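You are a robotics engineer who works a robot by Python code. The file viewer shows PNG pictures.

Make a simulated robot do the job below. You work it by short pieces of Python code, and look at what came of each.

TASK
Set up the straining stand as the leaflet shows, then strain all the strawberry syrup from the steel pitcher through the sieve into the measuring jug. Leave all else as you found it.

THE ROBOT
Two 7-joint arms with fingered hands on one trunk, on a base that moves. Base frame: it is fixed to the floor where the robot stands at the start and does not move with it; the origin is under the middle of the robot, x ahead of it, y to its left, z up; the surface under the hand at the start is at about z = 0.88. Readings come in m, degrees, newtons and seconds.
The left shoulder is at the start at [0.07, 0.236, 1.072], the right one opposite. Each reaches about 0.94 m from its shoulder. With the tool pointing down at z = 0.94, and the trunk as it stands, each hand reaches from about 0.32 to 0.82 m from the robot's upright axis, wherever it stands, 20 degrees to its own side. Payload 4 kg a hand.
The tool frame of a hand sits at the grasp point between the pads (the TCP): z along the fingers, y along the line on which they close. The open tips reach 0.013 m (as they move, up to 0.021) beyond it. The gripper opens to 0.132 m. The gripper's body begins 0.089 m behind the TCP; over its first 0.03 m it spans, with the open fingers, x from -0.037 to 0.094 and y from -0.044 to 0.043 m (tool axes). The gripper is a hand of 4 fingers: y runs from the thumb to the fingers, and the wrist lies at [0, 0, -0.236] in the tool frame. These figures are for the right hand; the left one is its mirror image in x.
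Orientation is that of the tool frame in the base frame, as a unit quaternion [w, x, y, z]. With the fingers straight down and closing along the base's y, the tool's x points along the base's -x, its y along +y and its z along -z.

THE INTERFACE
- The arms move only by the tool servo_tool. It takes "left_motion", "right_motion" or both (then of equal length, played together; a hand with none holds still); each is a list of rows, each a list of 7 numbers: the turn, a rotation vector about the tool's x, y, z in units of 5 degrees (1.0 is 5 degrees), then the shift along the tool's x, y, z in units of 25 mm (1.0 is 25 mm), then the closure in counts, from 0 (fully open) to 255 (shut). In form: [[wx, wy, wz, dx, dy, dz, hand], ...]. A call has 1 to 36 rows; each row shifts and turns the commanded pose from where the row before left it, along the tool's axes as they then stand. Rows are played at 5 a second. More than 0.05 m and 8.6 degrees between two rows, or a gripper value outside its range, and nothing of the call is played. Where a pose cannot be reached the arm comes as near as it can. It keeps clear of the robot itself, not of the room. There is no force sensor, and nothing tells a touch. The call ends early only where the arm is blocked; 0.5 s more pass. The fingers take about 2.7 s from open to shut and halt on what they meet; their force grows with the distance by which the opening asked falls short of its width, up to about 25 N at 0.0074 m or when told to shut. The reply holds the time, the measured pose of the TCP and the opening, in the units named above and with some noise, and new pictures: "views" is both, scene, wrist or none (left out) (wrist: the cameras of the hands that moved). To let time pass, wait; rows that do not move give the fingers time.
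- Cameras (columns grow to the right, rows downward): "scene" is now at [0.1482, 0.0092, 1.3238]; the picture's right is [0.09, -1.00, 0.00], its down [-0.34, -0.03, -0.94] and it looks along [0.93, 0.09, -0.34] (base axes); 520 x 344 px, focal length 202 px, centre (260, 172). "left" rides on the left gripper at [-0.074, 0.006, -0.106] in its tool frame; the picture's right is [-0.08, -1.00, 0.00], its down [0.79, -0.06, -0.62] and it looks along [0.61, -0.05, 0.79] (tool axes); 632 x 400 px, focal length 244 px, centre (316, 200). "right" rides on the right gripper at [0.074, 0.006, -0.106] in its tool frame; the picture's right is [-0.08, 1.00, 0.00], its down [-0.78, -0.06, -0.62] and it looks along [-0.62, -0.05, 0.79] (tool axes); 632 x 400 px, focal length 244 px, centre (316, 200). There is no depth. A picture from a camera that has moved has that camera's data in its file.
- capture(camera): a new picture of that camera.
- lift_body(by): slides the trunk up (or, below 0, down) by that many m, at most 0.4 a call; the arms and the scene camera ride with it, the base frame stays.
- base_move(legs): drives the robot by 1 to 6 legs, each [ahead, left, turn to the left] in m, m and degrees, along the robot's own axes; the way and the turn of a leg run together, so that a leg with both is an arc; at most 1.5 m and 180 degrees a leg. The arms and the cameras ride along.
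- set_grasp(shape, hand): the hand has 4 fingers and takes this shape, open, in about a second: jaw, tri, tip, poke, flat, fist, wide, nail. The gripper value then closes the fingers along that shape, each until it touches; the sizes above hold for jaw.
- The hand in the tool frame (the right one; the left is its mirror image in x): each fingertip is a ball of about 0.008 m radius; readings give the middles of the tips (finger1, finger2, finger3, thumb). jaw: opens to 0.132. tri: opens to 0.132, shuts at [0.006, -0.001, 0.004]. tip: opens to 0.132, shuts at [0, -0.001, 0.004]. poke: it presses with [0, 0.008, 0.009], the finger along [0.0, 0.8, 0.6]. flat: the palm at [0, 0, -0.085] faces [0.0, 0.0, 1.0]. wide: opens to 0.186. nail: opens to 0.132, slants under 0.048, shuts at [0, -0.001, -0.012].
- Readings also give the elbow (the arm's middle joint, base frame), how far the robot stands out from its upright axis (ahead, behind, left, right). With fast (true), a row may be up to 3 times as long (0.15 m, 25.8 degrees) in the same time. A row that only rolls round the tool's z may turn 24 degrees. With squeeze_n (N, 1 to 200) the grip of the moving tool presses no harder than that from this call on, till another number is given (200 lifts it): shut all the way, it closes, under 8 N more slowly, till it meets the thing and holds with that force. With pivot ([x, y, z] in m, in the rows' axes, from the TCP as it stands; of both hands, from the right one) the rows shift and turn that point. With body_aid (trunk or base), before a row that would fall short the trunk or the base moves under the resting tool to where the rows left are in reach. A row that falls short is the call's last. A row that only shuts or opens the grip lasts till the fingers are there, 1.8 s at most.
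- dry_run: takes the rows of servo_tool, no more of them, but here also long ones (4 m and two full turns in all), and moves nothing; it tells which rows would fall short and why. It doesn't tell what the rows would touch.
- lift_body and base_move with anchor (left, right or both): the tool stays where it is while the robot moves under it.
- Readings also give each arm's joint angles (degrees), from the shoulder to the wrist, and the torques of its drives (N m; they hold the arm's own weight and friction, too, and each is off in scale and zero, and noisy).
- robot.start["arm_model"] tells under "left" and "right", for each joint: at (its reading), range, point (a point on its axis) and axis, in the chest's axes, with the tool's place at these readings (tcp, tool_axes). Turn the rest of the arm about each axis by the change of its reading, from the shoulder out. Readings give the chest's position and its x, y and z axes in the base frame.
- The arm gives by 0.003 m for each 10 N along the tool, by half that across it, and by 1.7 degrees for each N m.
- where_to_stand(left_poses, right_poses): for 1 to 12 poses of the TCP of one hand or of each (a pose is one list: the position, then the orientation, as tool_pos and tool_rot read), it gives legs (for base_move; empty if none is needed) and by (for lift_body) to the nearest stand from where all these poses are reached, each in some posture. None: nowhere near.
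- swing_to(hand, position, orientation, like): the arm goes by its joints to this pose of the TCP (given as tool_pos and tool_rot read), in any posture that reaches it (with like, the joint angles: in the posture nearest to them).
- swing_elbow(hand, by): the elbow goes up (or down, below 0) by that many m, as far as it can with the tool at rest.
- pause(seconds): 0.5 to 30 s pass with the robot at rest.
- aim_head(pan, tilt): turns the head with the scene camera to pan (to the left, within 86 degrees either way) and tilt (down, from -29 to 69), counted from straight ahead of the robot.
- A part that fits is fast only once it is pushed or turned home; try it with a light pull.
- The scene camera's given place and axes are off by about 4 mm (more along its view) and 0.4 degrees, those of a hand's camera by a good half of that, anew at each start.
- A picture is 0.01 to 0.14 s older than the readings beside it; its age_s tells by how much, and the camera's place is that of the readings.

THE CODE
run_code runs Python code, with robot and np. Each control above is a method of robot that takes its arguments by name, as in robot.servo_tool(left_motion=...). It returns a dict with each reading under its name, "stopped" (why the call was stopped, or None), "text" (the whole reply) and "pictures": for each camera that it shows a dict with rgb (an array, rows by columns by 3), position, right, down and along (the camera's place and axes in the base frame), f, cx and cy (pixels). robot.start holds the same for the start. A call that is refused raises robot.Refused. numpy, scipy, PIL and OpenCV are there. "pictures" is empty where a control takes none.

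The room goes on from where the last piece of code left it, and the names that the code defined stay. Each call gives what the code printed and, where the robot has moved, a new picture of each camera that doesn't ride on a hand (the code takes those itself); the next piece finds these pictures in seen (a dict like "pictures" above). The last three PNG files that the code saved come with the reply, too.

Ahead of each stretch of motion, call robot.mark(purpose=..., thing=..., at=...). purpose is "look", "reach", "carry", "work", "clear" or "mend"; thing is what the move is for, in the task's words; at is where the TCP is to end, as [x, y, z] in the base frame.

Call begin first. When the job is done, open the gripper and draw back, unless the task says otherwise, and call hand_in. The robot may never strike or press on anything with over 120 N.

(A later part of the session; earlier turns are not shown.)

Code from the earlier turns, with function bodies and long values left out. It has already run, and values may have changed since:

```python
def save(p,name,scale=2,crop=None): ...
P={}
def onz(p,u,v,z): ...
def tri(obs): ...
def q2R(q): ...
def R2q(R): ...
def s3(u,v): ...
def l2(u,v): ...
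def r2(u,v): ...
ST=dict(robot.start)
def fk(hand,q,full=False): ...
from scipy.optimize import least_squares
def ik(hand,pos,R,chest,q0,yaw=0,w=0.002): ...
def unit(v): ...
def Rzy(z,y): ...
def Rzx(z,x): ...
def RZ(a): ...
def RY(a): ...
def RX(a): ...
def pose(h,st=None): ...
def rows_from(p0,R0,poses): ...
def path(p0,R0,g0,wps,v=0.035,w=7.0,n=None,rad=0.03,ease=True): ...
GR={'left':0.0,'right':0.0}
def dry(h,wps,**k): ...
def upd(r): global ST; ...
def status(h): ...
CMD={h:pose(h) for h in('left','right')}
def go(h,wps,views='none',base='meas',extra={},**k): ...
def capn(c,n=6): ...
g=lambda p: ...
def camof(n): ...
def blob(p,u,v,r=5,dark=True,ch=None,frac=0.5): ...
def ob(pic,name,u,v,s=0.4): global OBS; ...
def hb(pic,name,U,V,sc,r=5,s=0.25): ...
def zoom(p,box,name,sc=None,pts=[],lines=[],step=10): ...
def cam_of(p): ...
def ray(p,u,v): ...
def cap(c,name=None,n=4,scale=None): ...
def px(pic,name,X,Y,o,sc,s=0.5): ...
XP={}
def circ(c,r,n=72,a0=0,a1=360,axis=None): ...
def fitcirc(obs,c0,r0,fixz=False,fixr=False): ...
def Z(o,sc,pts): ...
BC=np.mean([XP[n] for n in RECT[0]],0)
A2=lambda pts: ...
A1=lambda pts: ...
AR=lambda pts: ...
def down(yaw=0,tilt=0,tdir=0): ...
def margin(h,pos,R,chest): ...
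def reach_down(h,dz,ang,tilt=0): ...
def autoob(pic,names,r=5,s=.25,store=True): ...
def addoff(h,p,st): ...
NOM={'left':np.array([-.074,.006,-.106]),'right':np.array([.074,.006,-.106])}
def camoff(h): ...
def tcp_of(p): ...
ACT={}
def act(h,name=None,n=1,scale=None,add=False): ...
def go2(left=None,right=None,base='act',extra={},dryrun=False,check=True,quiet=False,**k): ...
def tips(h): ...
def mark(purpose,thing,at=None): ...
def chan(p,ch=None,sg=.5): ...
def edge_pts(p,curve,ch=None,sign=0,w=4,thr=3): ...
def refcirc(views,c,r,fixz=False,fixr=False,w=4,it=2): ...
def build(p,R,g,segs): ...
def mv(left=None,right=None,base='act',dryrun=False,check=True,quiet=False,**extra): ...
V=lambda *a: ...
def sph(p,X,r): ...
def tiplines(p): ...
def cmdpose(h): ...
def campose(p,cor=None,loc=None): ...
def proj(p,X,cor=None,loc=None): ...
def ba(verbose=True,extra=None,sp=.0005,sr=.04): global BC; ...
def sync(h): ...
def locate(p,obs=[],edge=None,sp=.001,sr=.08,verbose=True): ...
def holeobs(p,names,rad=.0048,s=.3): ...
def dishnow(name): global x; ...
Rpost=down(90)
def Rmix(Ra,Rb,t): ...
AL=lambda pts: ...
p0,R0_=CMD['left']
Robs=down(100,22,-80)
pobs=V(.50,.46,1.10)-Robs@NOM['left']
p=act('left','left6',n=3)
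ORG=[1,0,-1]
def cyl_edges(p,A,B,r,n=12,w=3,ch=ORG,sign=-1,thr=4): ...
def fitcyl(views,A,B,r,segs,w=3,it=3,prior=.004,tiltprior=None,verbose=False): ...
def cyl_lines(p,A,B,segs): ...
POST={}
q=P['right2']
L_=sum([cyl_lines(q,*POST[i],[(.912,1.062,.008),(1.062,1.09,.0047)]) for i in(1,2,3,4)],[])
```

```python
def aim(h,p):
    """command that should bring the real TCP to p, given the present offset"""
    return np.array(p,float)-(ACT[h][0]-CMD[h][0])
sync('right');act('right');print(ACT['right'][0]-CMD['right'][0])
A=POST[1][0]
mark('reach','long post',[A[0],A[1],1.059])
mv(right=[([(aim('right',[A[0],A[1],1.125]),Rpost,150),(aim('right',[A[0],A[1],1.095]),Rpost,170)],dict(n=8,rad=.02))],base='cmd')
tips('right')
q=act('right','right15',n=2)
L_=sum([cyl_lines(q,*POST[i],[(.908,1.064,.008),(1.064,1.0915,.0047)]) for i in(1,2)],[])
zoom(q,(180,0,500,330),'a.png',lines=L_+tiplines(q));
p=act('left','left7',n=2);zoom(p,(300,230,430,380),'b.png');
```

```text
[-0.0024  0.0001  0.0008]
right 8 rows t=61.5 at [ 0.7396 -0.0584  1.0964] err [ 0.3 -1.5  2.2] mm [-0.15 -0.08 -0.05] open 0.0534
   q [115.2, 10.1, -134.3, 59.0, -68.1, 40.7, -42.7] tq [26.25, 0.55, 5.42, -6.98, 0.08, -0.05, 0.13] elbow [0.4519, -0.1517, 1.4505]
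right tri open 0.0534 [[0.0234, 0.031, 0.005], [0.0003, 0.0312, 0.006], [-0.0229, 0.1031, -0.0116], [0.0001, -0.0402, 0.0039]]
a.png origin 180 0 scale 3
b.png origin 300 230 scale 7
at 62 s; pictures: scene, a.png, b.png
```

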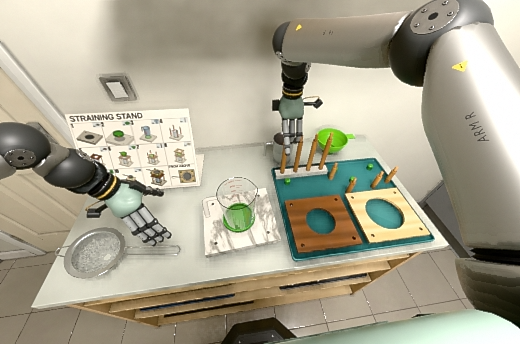

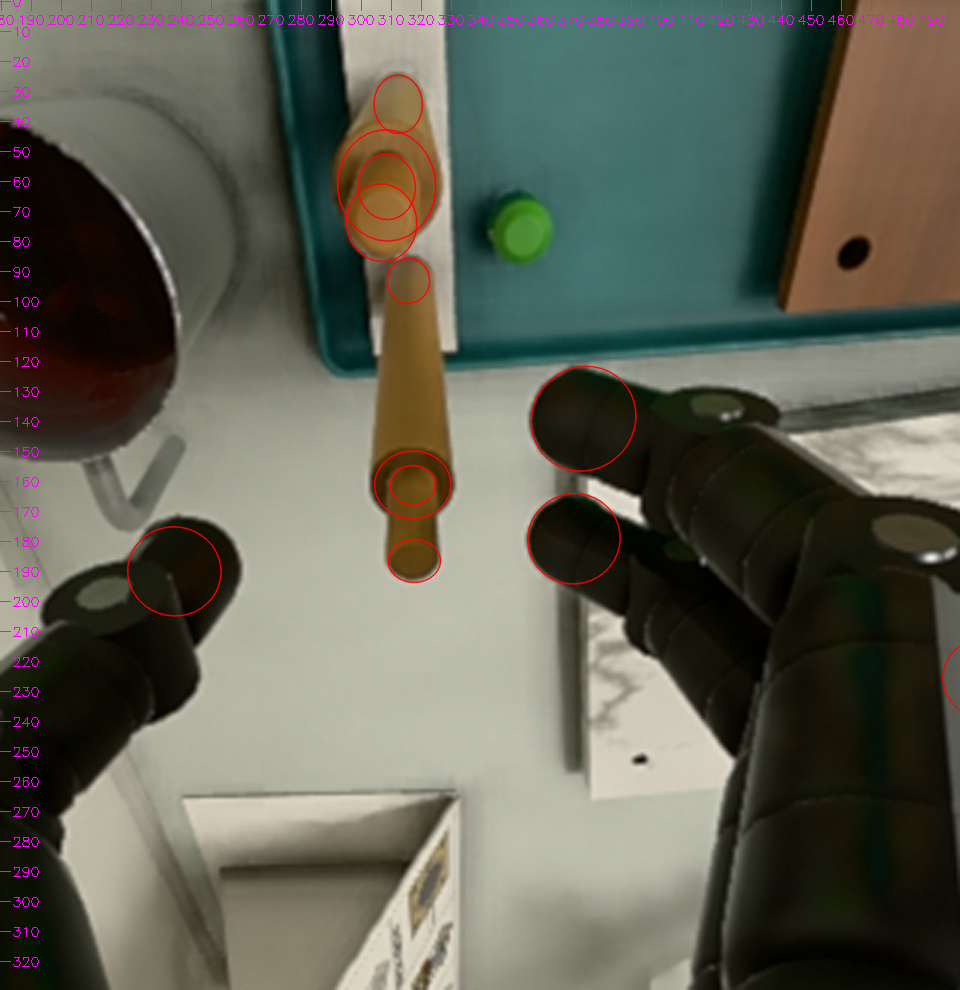

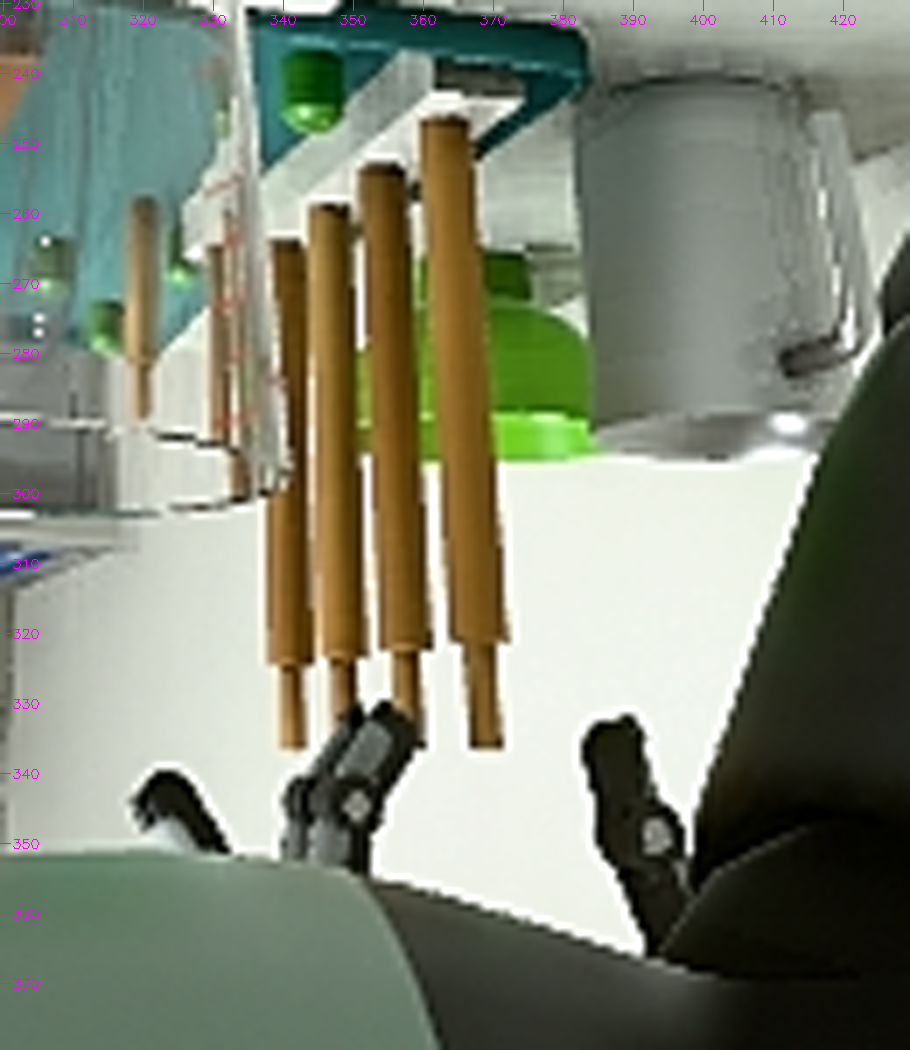

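```python
def intool(q,X):
    tp,tR=tcp_of(q); l=q.get('loc')
    if l is not None: tp=tp+l[:3]
    return tR.T@(np.array(X)-tp)
t=aim('right',[A[0]-.0022,A[1],1.059])
mv(right=[([(t,Rpost,190)],dict(n=4)),255,255],base='cmd',squeeze_n=22)
tips('right')
q=act('right','right16',n=2)
L_=cyl_lines(q,*POST[1],[(.908,1.064,.008),(1.064,1.0915,.0047)])
zoom(q,(200,30,460,300),'a.png',lines=L_+tiplines(q));
p=act('left','left7',n=2);zoom(p,(300,230,430,380),'b.png',lines=cyl_lines(p,*POST[1],[(.908,1.064,.008)]));
```

```text
right 6 rows t=64.2 at [ 0.7351 -0.057   1.0563] err [ 0.6 -1.6 -0.5] mm [-0.23 -0.13 -0.14] open 0.0097
   q [112.0, 11.9, -132.6, 61.8, -65.7, 36.0, -40.1] tq [25.32, 0.28, 5.73, -6.67, 0.12, -0.05, 0.1] elbow [0.4558, -0.1606, 1.4345]
right tri open 0.0097 [[0.0231, 0.0068, 0.0046], [0.0, 0.0162, 0.0061], [-0.0228, 0.1022, -0.0118], [0.0006, -0.0168, 0.0033]]
a.png origin 200 30 scale 4
b.png origin 300 230 scale 7
at 64 s; pictures: scene, a.png, b.png
```

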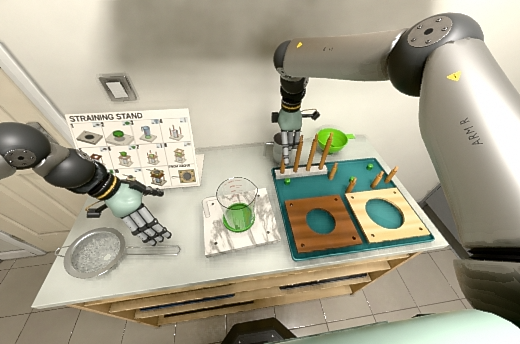

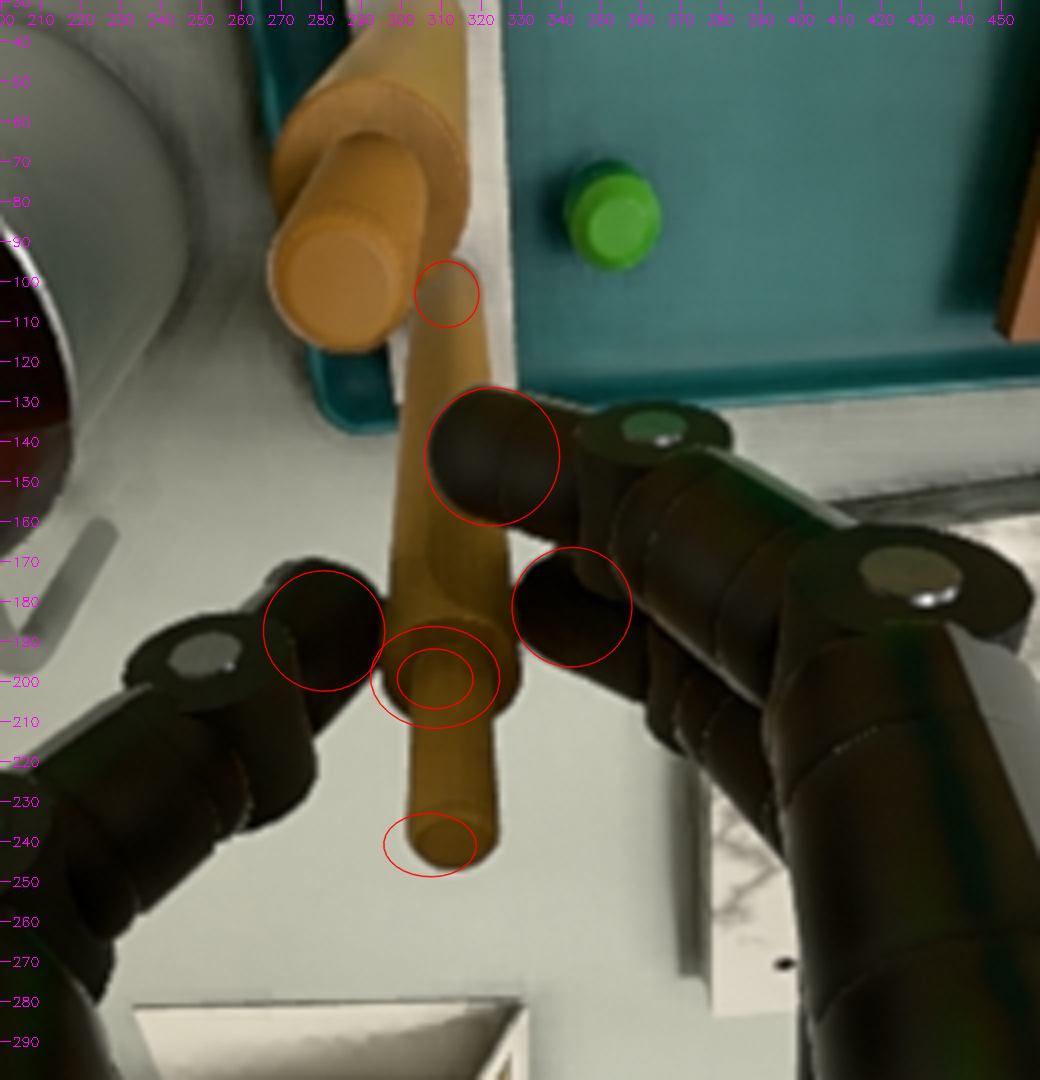

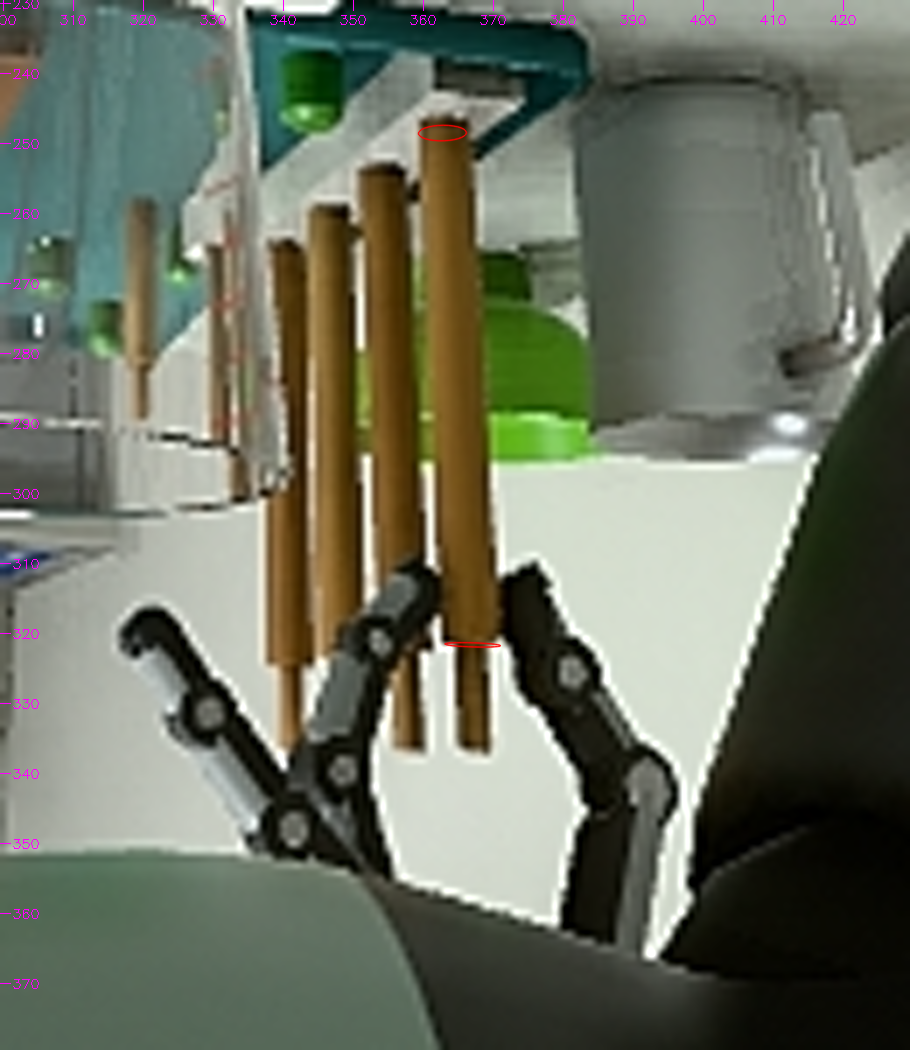

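```python
def carry_post(hole,via,yaw=90,hz=.028,lift=.045,dryrun=False):
    p0,R0_=CMD['right']; H=XP[hole]; e=ACT['right'][0]-p0
    z0=p0[2]; R1=RZ(yaw-90)@Rpost
    wp=[(p0+[0,0,lift+.005],)]+[(V(v[0],v[1],z0+lift+.005),Rmix(R0_,R1,(i+1)/len(via))) for i,v in enumerate(via)]
    t=V(H[0],H[1],z0+hz)-V(*EOFF.get(hole,(0,0)),0)
    wp+=[(t+[0,0,lift-hz],R1),(t,R1)]
    mark('carry','long post',[H[0],H[1],z0])
    return mv(right=[([(p0+[0,0,.022],)],dict(n=2,ease=False)),(wp,dict(v=.03,rad=.02)),255],base='cmd',dryrun=dryrun)
EOFF={'bFL':(-.001,.002)}
carry_post('bFL',[(.715,.03),(.69,.16),(.66,.21)])
tips('right')
q=act('right','right17',n=2);p=act('left','left8',n=3)
zoom(q,(200,0,460,300),'a.png');zoom(p,(320,140,430,370),'b.png');
```

```text
right 17 rows t=68.1 at [0.6208 0.2252 1.0863] err [1.2 0.3 1.6] mm [ 0.01 -0.15 -0.23] open 0.0066
   q [113.7, -12.6, -115.6, 63.8, -71.9, 33.8, -13.0] tq [22.79, 3.01, 6.47, -6.91, 0.05, 0.12, 0.02] elbow [0.44, -0.0104, 1.4424]
right tri open 0.0066 [[0.0235, 0.0002, 0.003], [-0.0002, 0.0138, 0.0051], [-0.0231, 0.0773, 0.0041], [0.0, -0.0148, 0.0043]]
a.png origin 200 0 scale 3
b.png origin 320 140 scale 4
at 68 s; pictures: scene, a.png, b.png
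```

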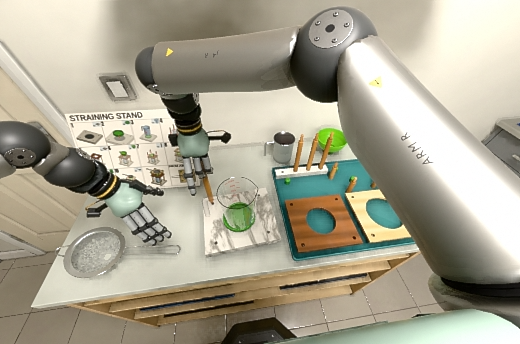

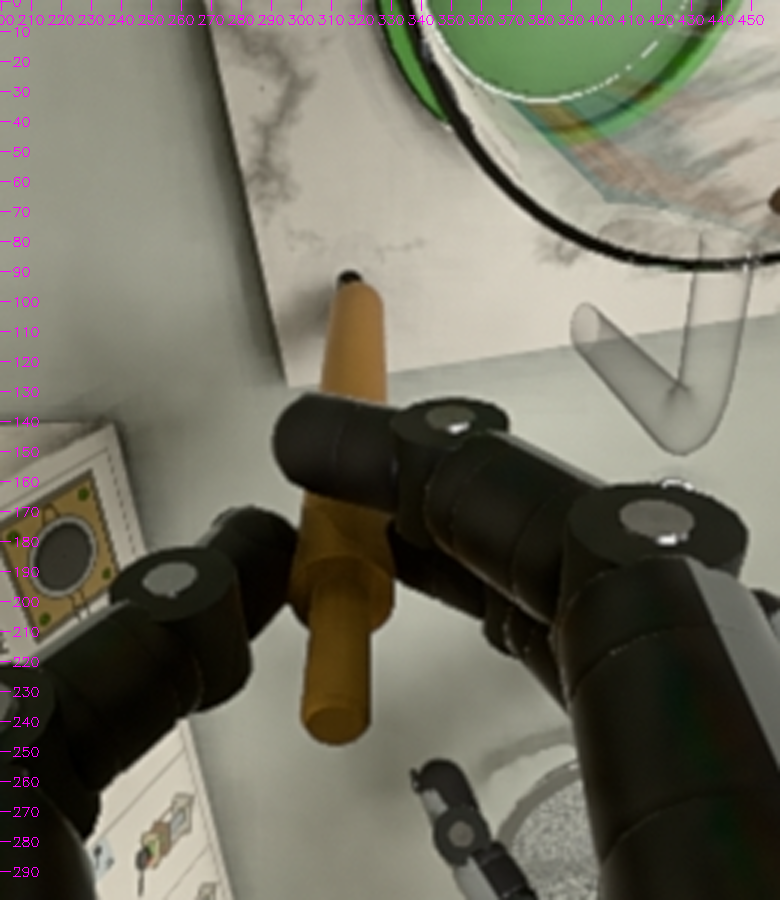

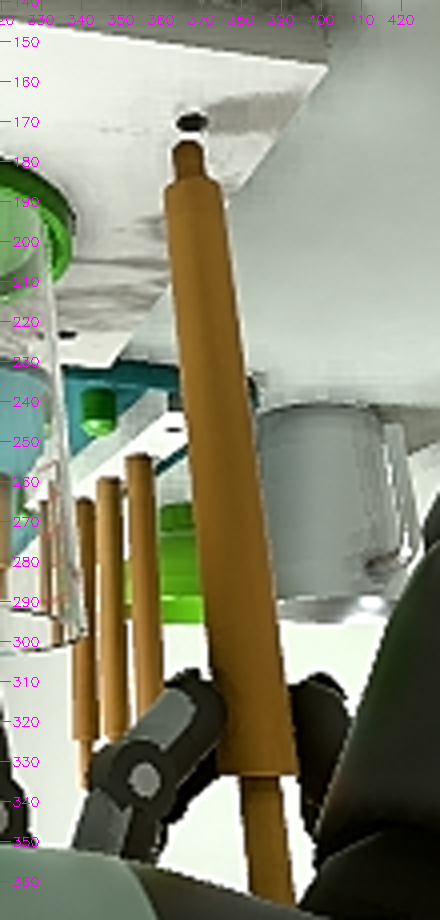

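```python
def clear_of(p,names,avoid): return [n for n in names if n not in avoid]
s=cap('scene','scene7');tips('right');print(ST['time'])
locate(p,holeobs(p,['bNL','bNR','bFR']))
locate(s,holeobs(s,['bNL','bNR','bFR'],s=.2))
locate(q,holeobs(q,['bNL']),sp=.001)
tp,tR=tcp_of(q); dz=tp[2]-1.0563
A,B,data=fitcyl([p,q,s],[tp[0],tp[1],1.06+dz],[tp[0],tp[1],.91+dz],.008,[[(.912+dz,1.03+dz,.008)],[(.912+dz,.955+dz,.008),(1.068+dz,1.086+dz,.0047)],[(.915+dz,1.0+dz,.008)]],w=6,verbose=True)
H=XP['bFL'];print(A,B,H,'tilt',np.degrees(unit(A-B)[:2]))
sg=[(.893+dz,.908+dz,.0047),(.908+dz,1.064+dz,.008),(1.064+dz,1.0915+dz,.0047)]
zoom(q,(270,70,360,260),'a.png',lines=cyl_lines(q,A,B,sg)+[proj(q,circ(H,.005))],pts=np.concatenate([d_[5] for d_ in data if d_[0]==1]))
zoom(p,(340,150,400,210),'b.png',lines=cyl_lines(p,A,B,sg)+[proj(p,circ(H,.005))])
zoom(s,(185,150,265,230),'c.png',lines=cyl_lines(s,A,B,sg)+[proj(s,circ(H,.005))]);
print('handle',tri([(q,*Z((200,0),3,[(585,318)])[0]),(P['right14'],*l2(812,545)[1:])]), onz(q,*Z((200,0),3,[(683,454)])[0],1.04))
```

```text
right tri open 0.0066 [[0.0235, 0.0002, 0.003], [-0.0002, 0.0138, 0.0051], [-0.0231, 0.0773, 0.0041], [0.0, -0.0148, 0.0043]]
68.1
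loc [ 0.1 -1.2  0.5] [-0.02  0.01 -0.02] res [(0.1, 0.2), (-0.1, -0.1), (-0.2, -0.1)]
loc [ 0.  -0.  -0.2] [0.   0.   0.02] res [(0.1, -0.0), (0.1, 0.0), (-0.3, 0.0)]
loc [0.5 4.6 0.1] [ 0.06 -0.01 -0.03] res [(-0.0, 0.1)]
  n [46, 16, 6, 32] bias [ 0.66  0.14 -0.1 ] sd [0.08 0.52 0.13 0.39]
[0.6207 0.2281 1.09  ] [0.6165 0.2273 0.94  ] [0.6186 0.2269 0.9081] tilt [1.6149 0.3008]
a.png origin 270 70 scale 5
b.png origin 340 150 scale 18
c.png origin 185 150 scale 13
handle (array([0.537 , 0.2352, 0.948 ]), [array([ 7. , -1.3]), array([-3.4, -0.1])]) [0.5449 0.2373 1.04  ]
at 68 s; pictures: a.png, b.png, c.png
```

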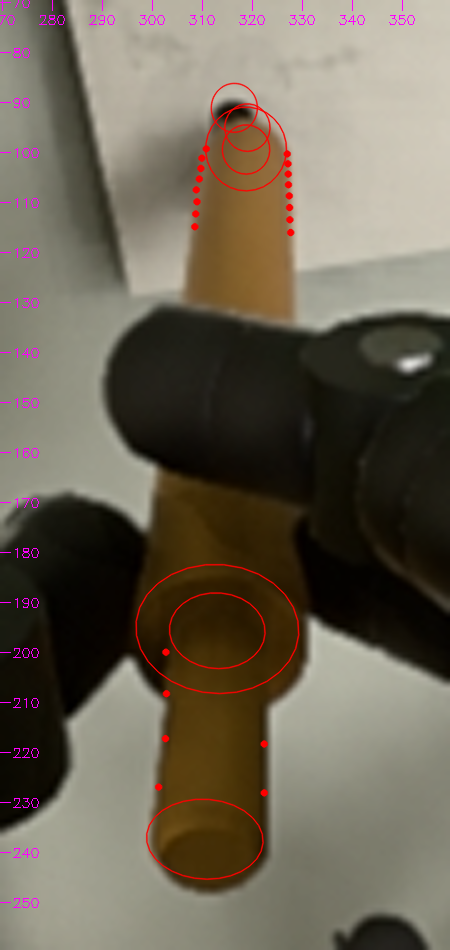

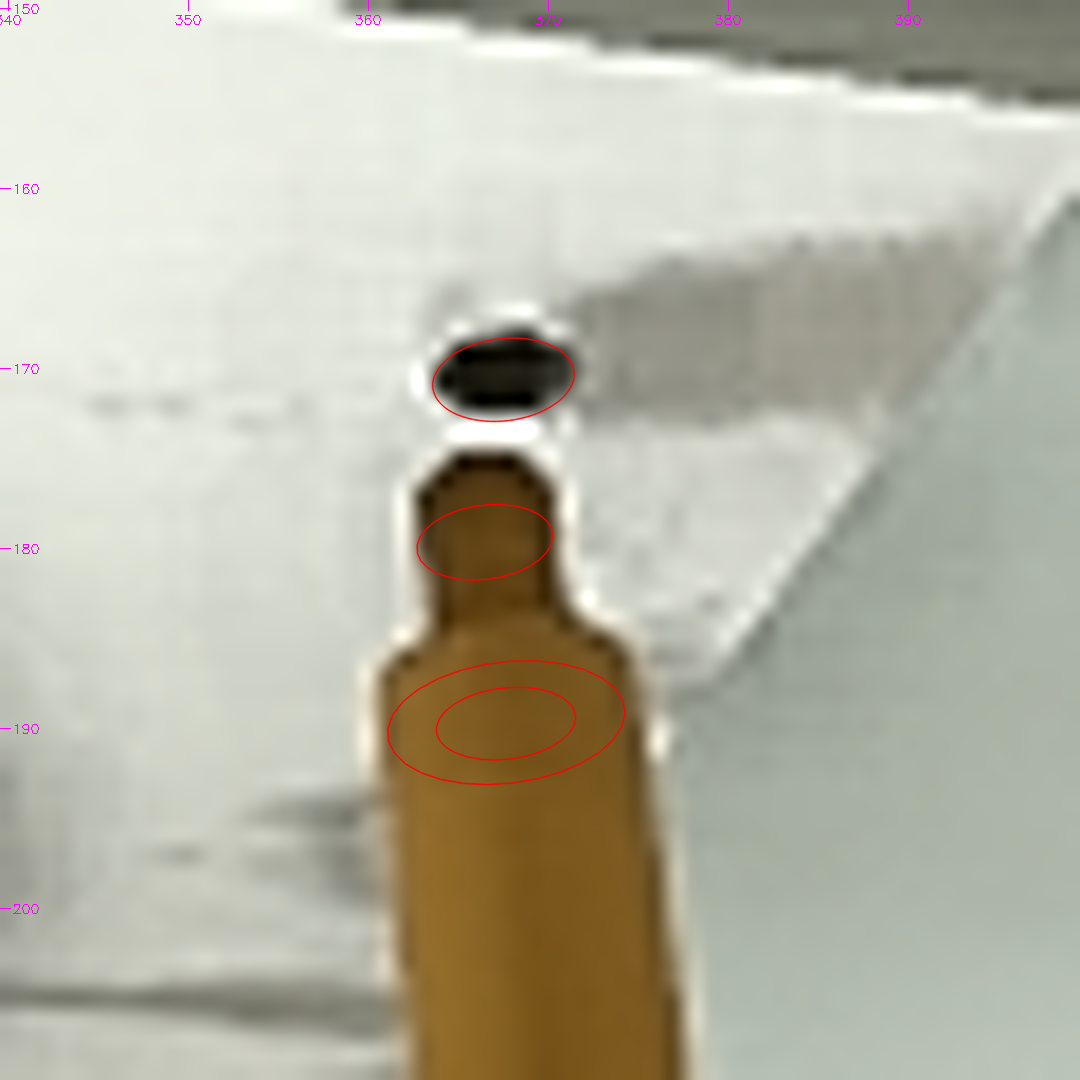

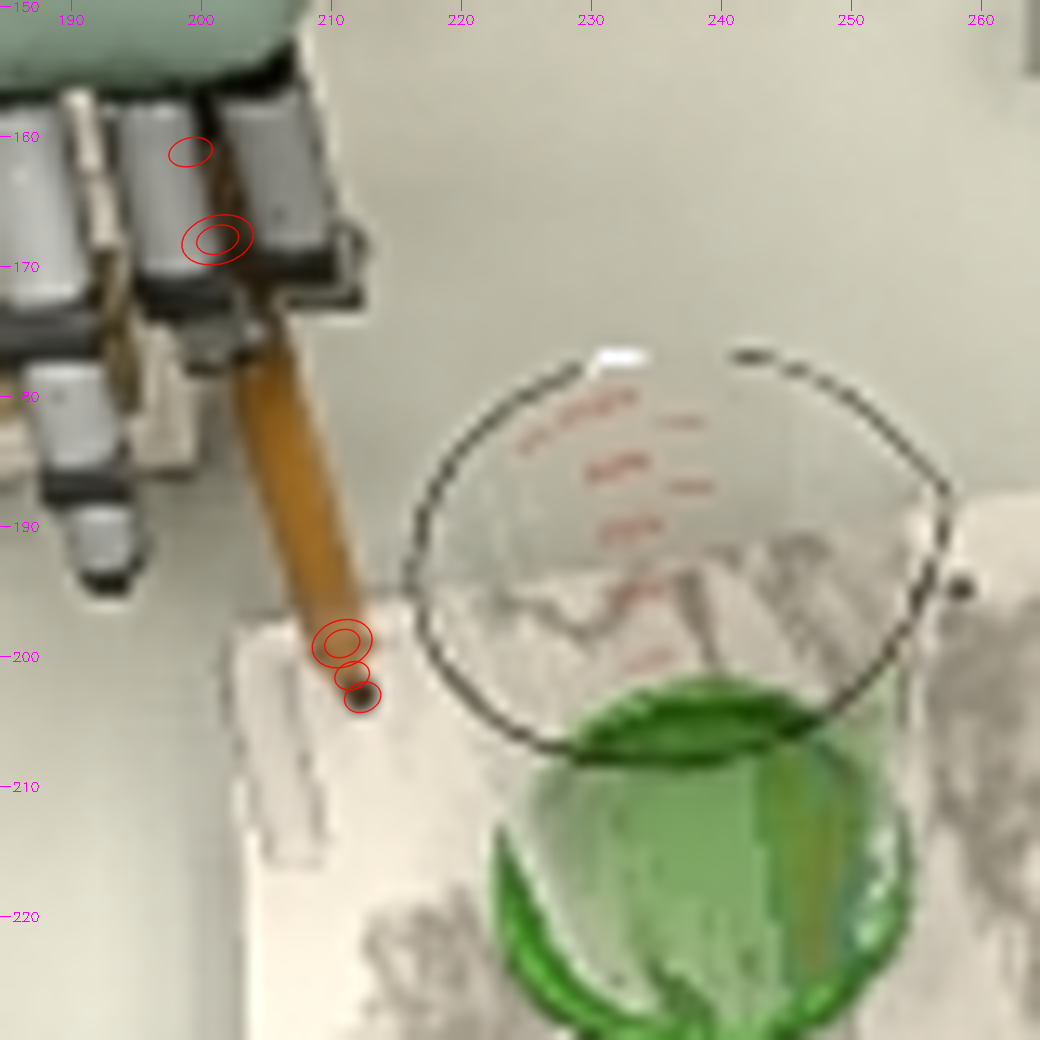

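```python
XP['bcFL']=2*BC-XP['bcNR'];XP['bcFR']=2*BC-XP['bcNL'];XP['bcFL'][2]=XP['bcFR'][2]=BC[2]
bx=unit(XP['bFL']-XP['bNL']+XP['bFR']-XP['bNR']);by=np.cross([0,0,1],bx)
for n in('bcNL','bcNR'): print(n,(XP[n]-BC)@bx,(XP[n]-BC)@by)
def base_edges(p,sides,ch=None,sign=0,w=3):
    """sides: (name,t0,t1): top edges of the marble; returns (pts, point, normal)"""
    out=[]
    for nm,t0,t1 in sides:
        nrm,half,tan={'F':(bx,BH[0],by),'N':(-bx,BH[0],by),'L':(by,BH[1],bx),'R':(-by,BH[1],bx)}[nm]
        E=BC+nrm*half+np.linspace(t0,t1,12)[:,None]*tan
        pts=edge_pts(p,proj(p,E),ch,sign,w,2)
        if pts: out.append((np.array(pts),BC+nrm*half,nrm))
    return out
BH=(.105,.12)
def locate2(p,obs=[],lines=[],sp=.0012,sr=.08,verbose=True):
    def f(l):
        r=list(l[:3]/sp)+list(l[3:]/np.radians(sr))
        for X,uv,s in obs: r+=list((proj(p,X,None,l)-uv)/s)
        o,M=campose(p,None,l)
        for pts,C,nrm in lines:
            d=np.c_[(pts[:,0]+.5-p['cx'])/p['f'],(pts[:,1]+.5-p['cy'])/p['f'],np.ones(len(pts))]@M.T
            Y=o+d*((C[2]-o[2])/d[:,2])[:,None]; r+=list(((Y-C)@nrm)/(.00025*np.sqrt(len(pts)/2)))
        return np.array(r)
    s=least_squares(f,np.zeros(6),x_scale=1e-3,loss='soft_l1',f_scale=1); p['loc']=s.x
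    if verbose: print(p['cam'],'loc',(s.x[:3]*1000).round(1),np.degrees(s.x[3:]).round(2),'res',[tuple((proj(p,X)-uv).round(1).tolist()) for X,uv,_ in obs],'line rms',np.sqrt(np.mean(s.fun[6+2*len(obs):]**2)).round(2) if lines else '')
for pc,sd in(('left0',[('L',-.09,.03),('N',-.1,.1)]),('left6',[('L',-.09,.09)])):
    for pts,C,nrm in base_edges(P[pc],sd):
        Y=np.array([onz(P[pc],*a,BC[2]) for a in pts]);print(pc,np.median((Y-BC)@nrm))
q['loc']=None
locate2(q,[],base_edges(q,[('F',.03,.11),('L',.045,.10)]))
A,B,data=fitcyl([p,q,s],A,B,.008,[[(.912+dz,1.03+dz,.008)],[(.912+dz,.955+dz,.008),(1.068+dz,1.086+dz,.0047)],[(.915+dz,1.0+dz,.008)]],w=4,verbose=True)
print(A,B,H,'tilt',np.degrees(unit(A-B)[:2]))
sg=[(.888+dz,.906+dz,.0047),(.906+dz,1.064+dz,.008),(1.064+dz,1.0915+dz,.0047)]
zoom(q,(270,70,360,260),'a.png',lines=cyl_lines(q,A,B,sg)+[proj(q,circ(H,.005))])
zoom(p,(340,150,400,210),'b.png',lines=cyl_lines(p,A,B,sg)+[proj(p,circ(H,.005))]);
```

```text
bcNL -0.10485697712770806 0.11889371117507128
bcNR -0.10503922242339941 -0.12127550771059756
left0 0.12041748082680659
left0 0.10503907298726482
left6 0.11988045793871396
right loc [-0.1  1.1  0.2] [ 0.02  0.01 -0.03] res [] line rms 2.93
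  n [46, 16, 7, 32] bias [ 0.66  0.67 -0.1 ] sd [0.11 0.59 0.13 0.41]
[0.6205 0.2281 1.09  ] [0.6162 0.2277 0.94  ] [0.6186 0.2269 0.9081] tilt [1.6492 0.1806]
a.png origin 270 70 scale 5
b.png origin 340 150 scale 18
at 68 s; pictures: a.png, b.png
```

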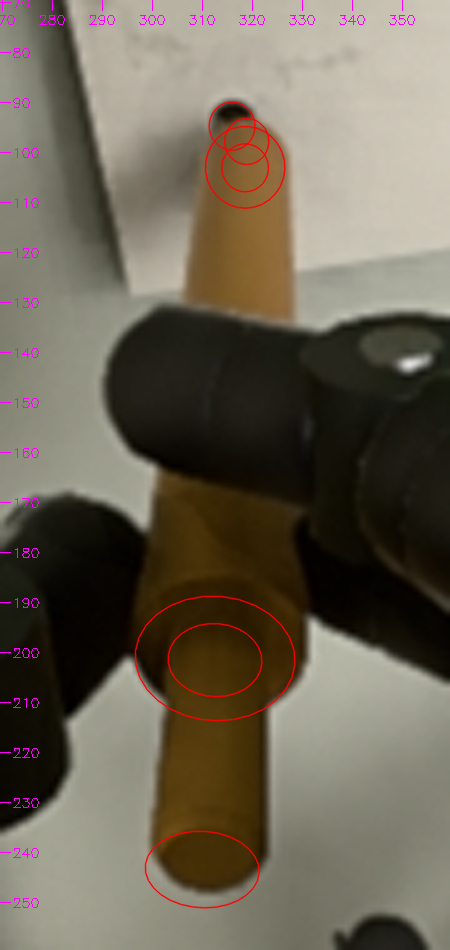

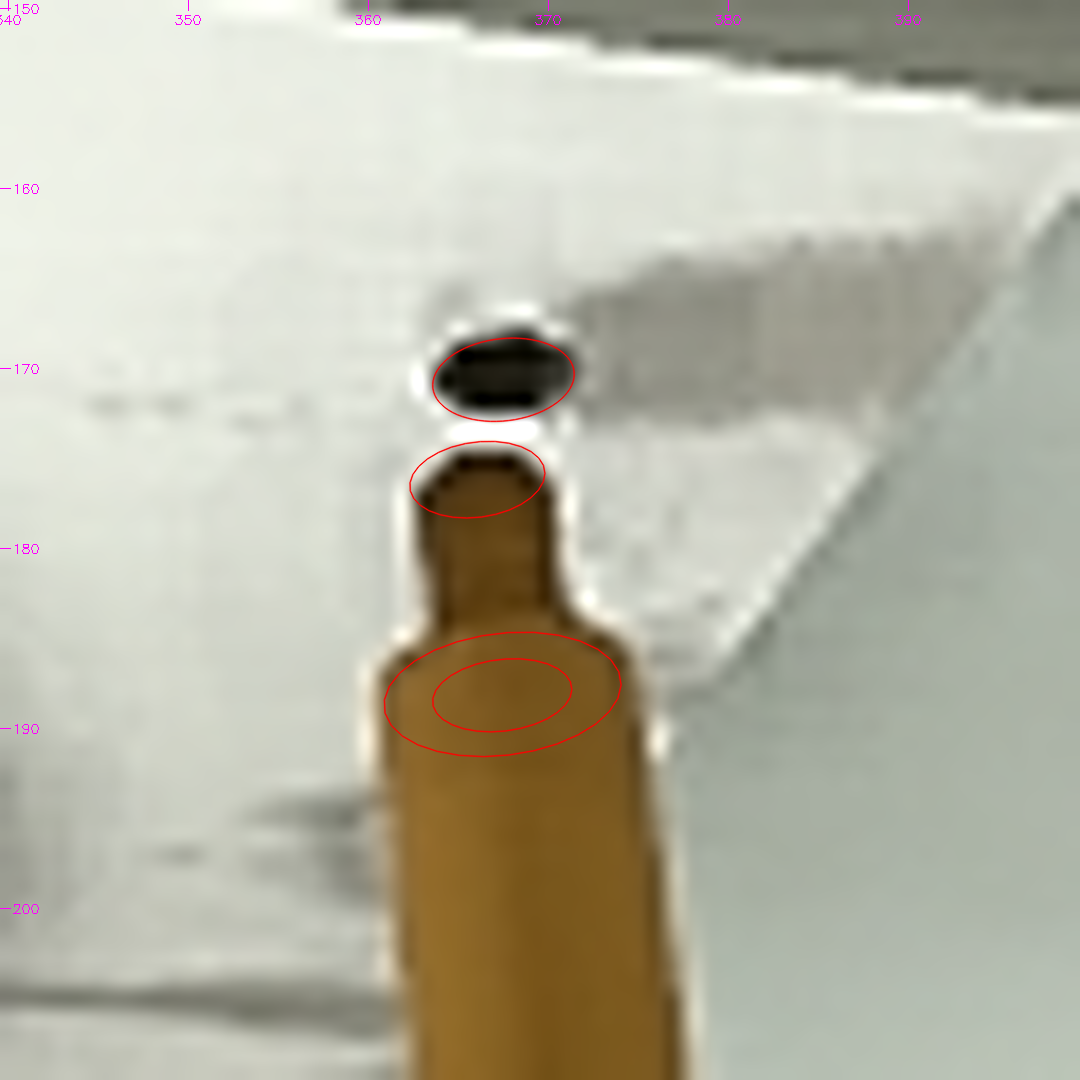

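```python
p0=CMD['right'][0]
mv(right=[([(p0+[.0023,0,-.005],)],dict(n=1)),([(p0+[.0023,0,-.016],)],dict(n=3,ease=False))],base='cmd')
tips('right')
q=act('right','right18',n=2);p=act('left','left9',n=3)
zoom(q,(270,50,460,260),'a.png');zoom(p,(340,150,400,210),'b.png');
```

```text
right 4 rows t=69.5 at [0.623  0.2249 1.0684] err [ 1.   0.1 -0.4] mm [ 0.1  -0.11 -0.15] open 0.0064
   q [111.8, -12.9, -116.3, 63.3, -70.8, 32.5, -12.8] tq [22.84, 3.62, 6.6, -6.07, 0.08, -0.04, 0.14] elbow [0.442, -0.0083, 1.4315]
right tri open 0.0064 [[0.0235, 0.0002, 0.003], [-0.0002, 0.0138, 0.0051], [-0.0234, 0.0761, 0.0031], [0.0, -0.0148, 0.0043]]
a.png origin 270 50 scale 5
b.png origin 340 150 scale 18
at 69 s; pictures: scene, a.png, b.png
```

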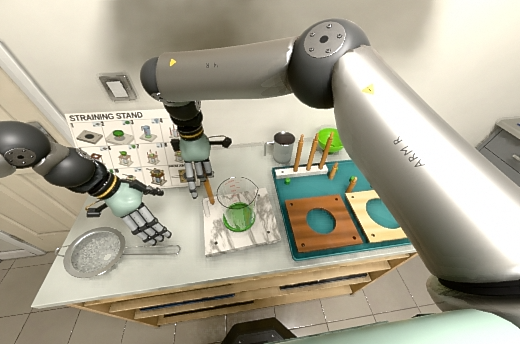

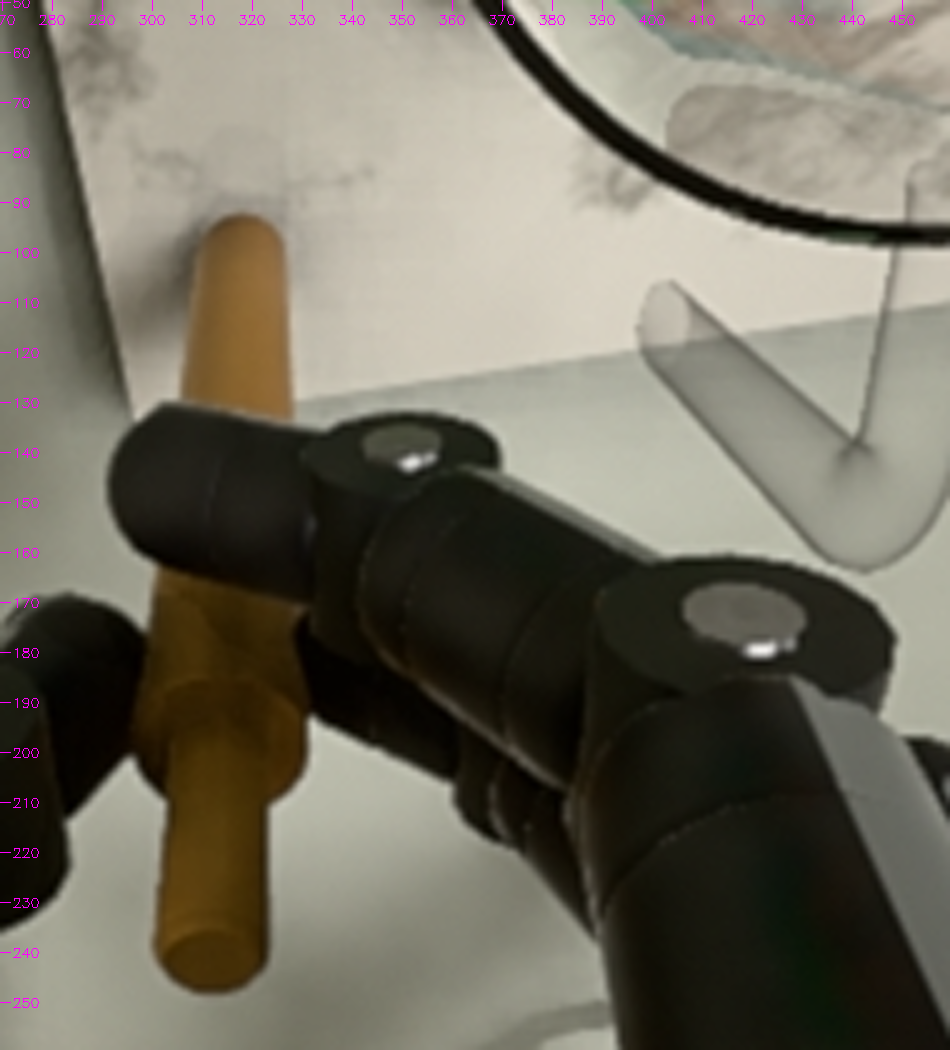

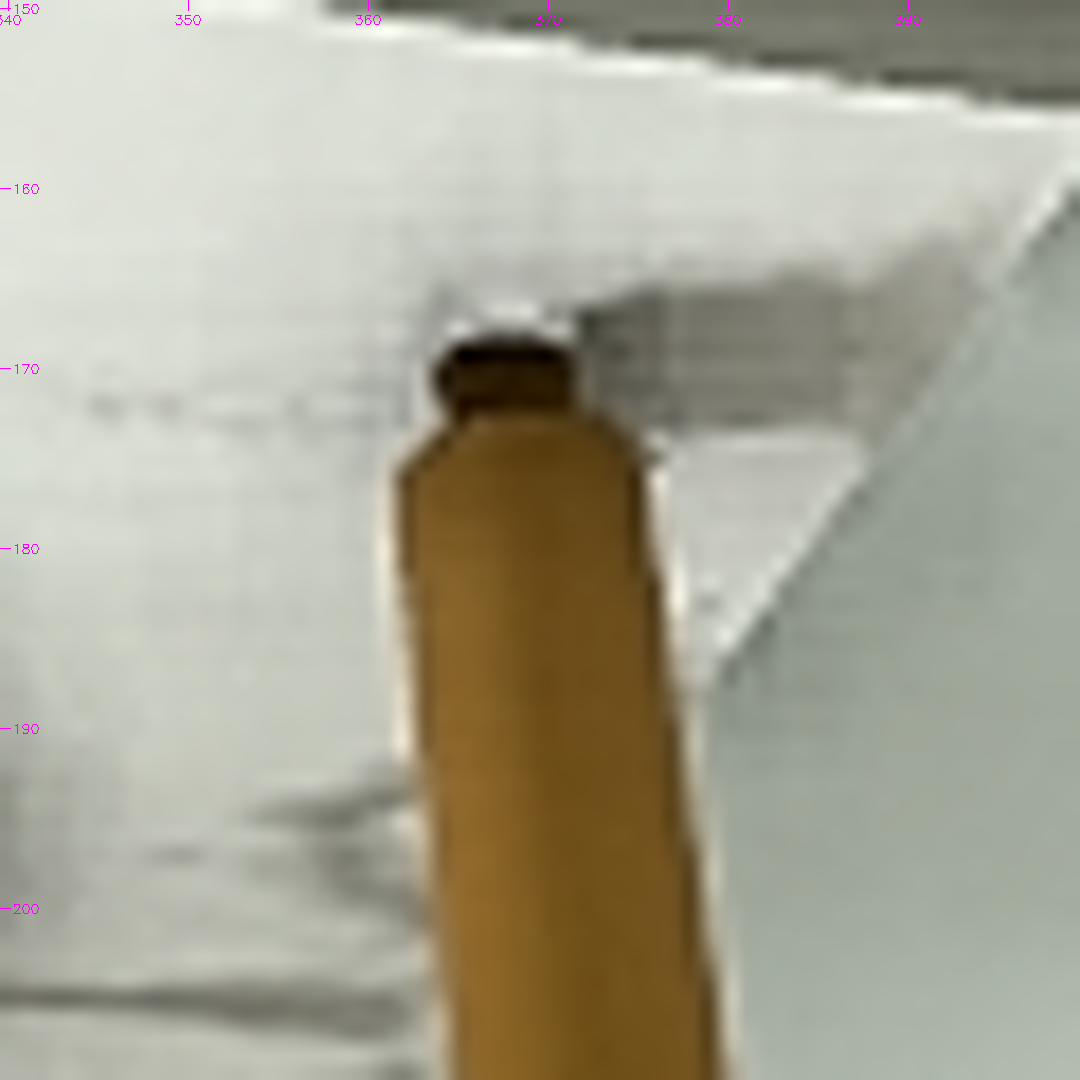

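```python
p0=CMD['right'][0]
mark('work','long post',[H[0],H[1],1.057])
mv(right=[([(p0+[-.004,.001,-.005],),(p0+[-.0045,.001,-.0145],)],dict(n=4,ease=False)),255],base='cmd')
tips('right')
q=act('right','right18',n=2);p=act('left','left9',n=3)
zoom(q,(270,50,460,260),'a.png');zoom(p,(340,150,400,210),'b.png');zoom(p,(330,270,420,360),'c.png');
```

```text
right 5 rows t=71.0 at [0.6198 0.2248 1.0572] err [ 2.3 -1.1  2.9] mm [ 0.22 -0.28 -0.2 ] open 0.0068
   q [110.7, -12.3, -116.1, 64.7, -70.2, 30.7, -11.8] tq [18.69, 1.72, 5.42, -4.51, 0.1, 0.4, 0.03] elbow [0.446, -0.0124, 1.4269]
right tri open 0.0068 [[0.023, -0.005, -0.0008], [-0.0002, 0.0138, 0.0051], [-0.0234, 0.0761, 0.0031], [-0.0005, -0.0145, 0.0035]]
a.png origin 270 50 scale 5
b.png origin 340 150 scale 18
c.png origin 330 270 scale 12
at 71 s; pictures: scene, a.png, b.png, c.png
```

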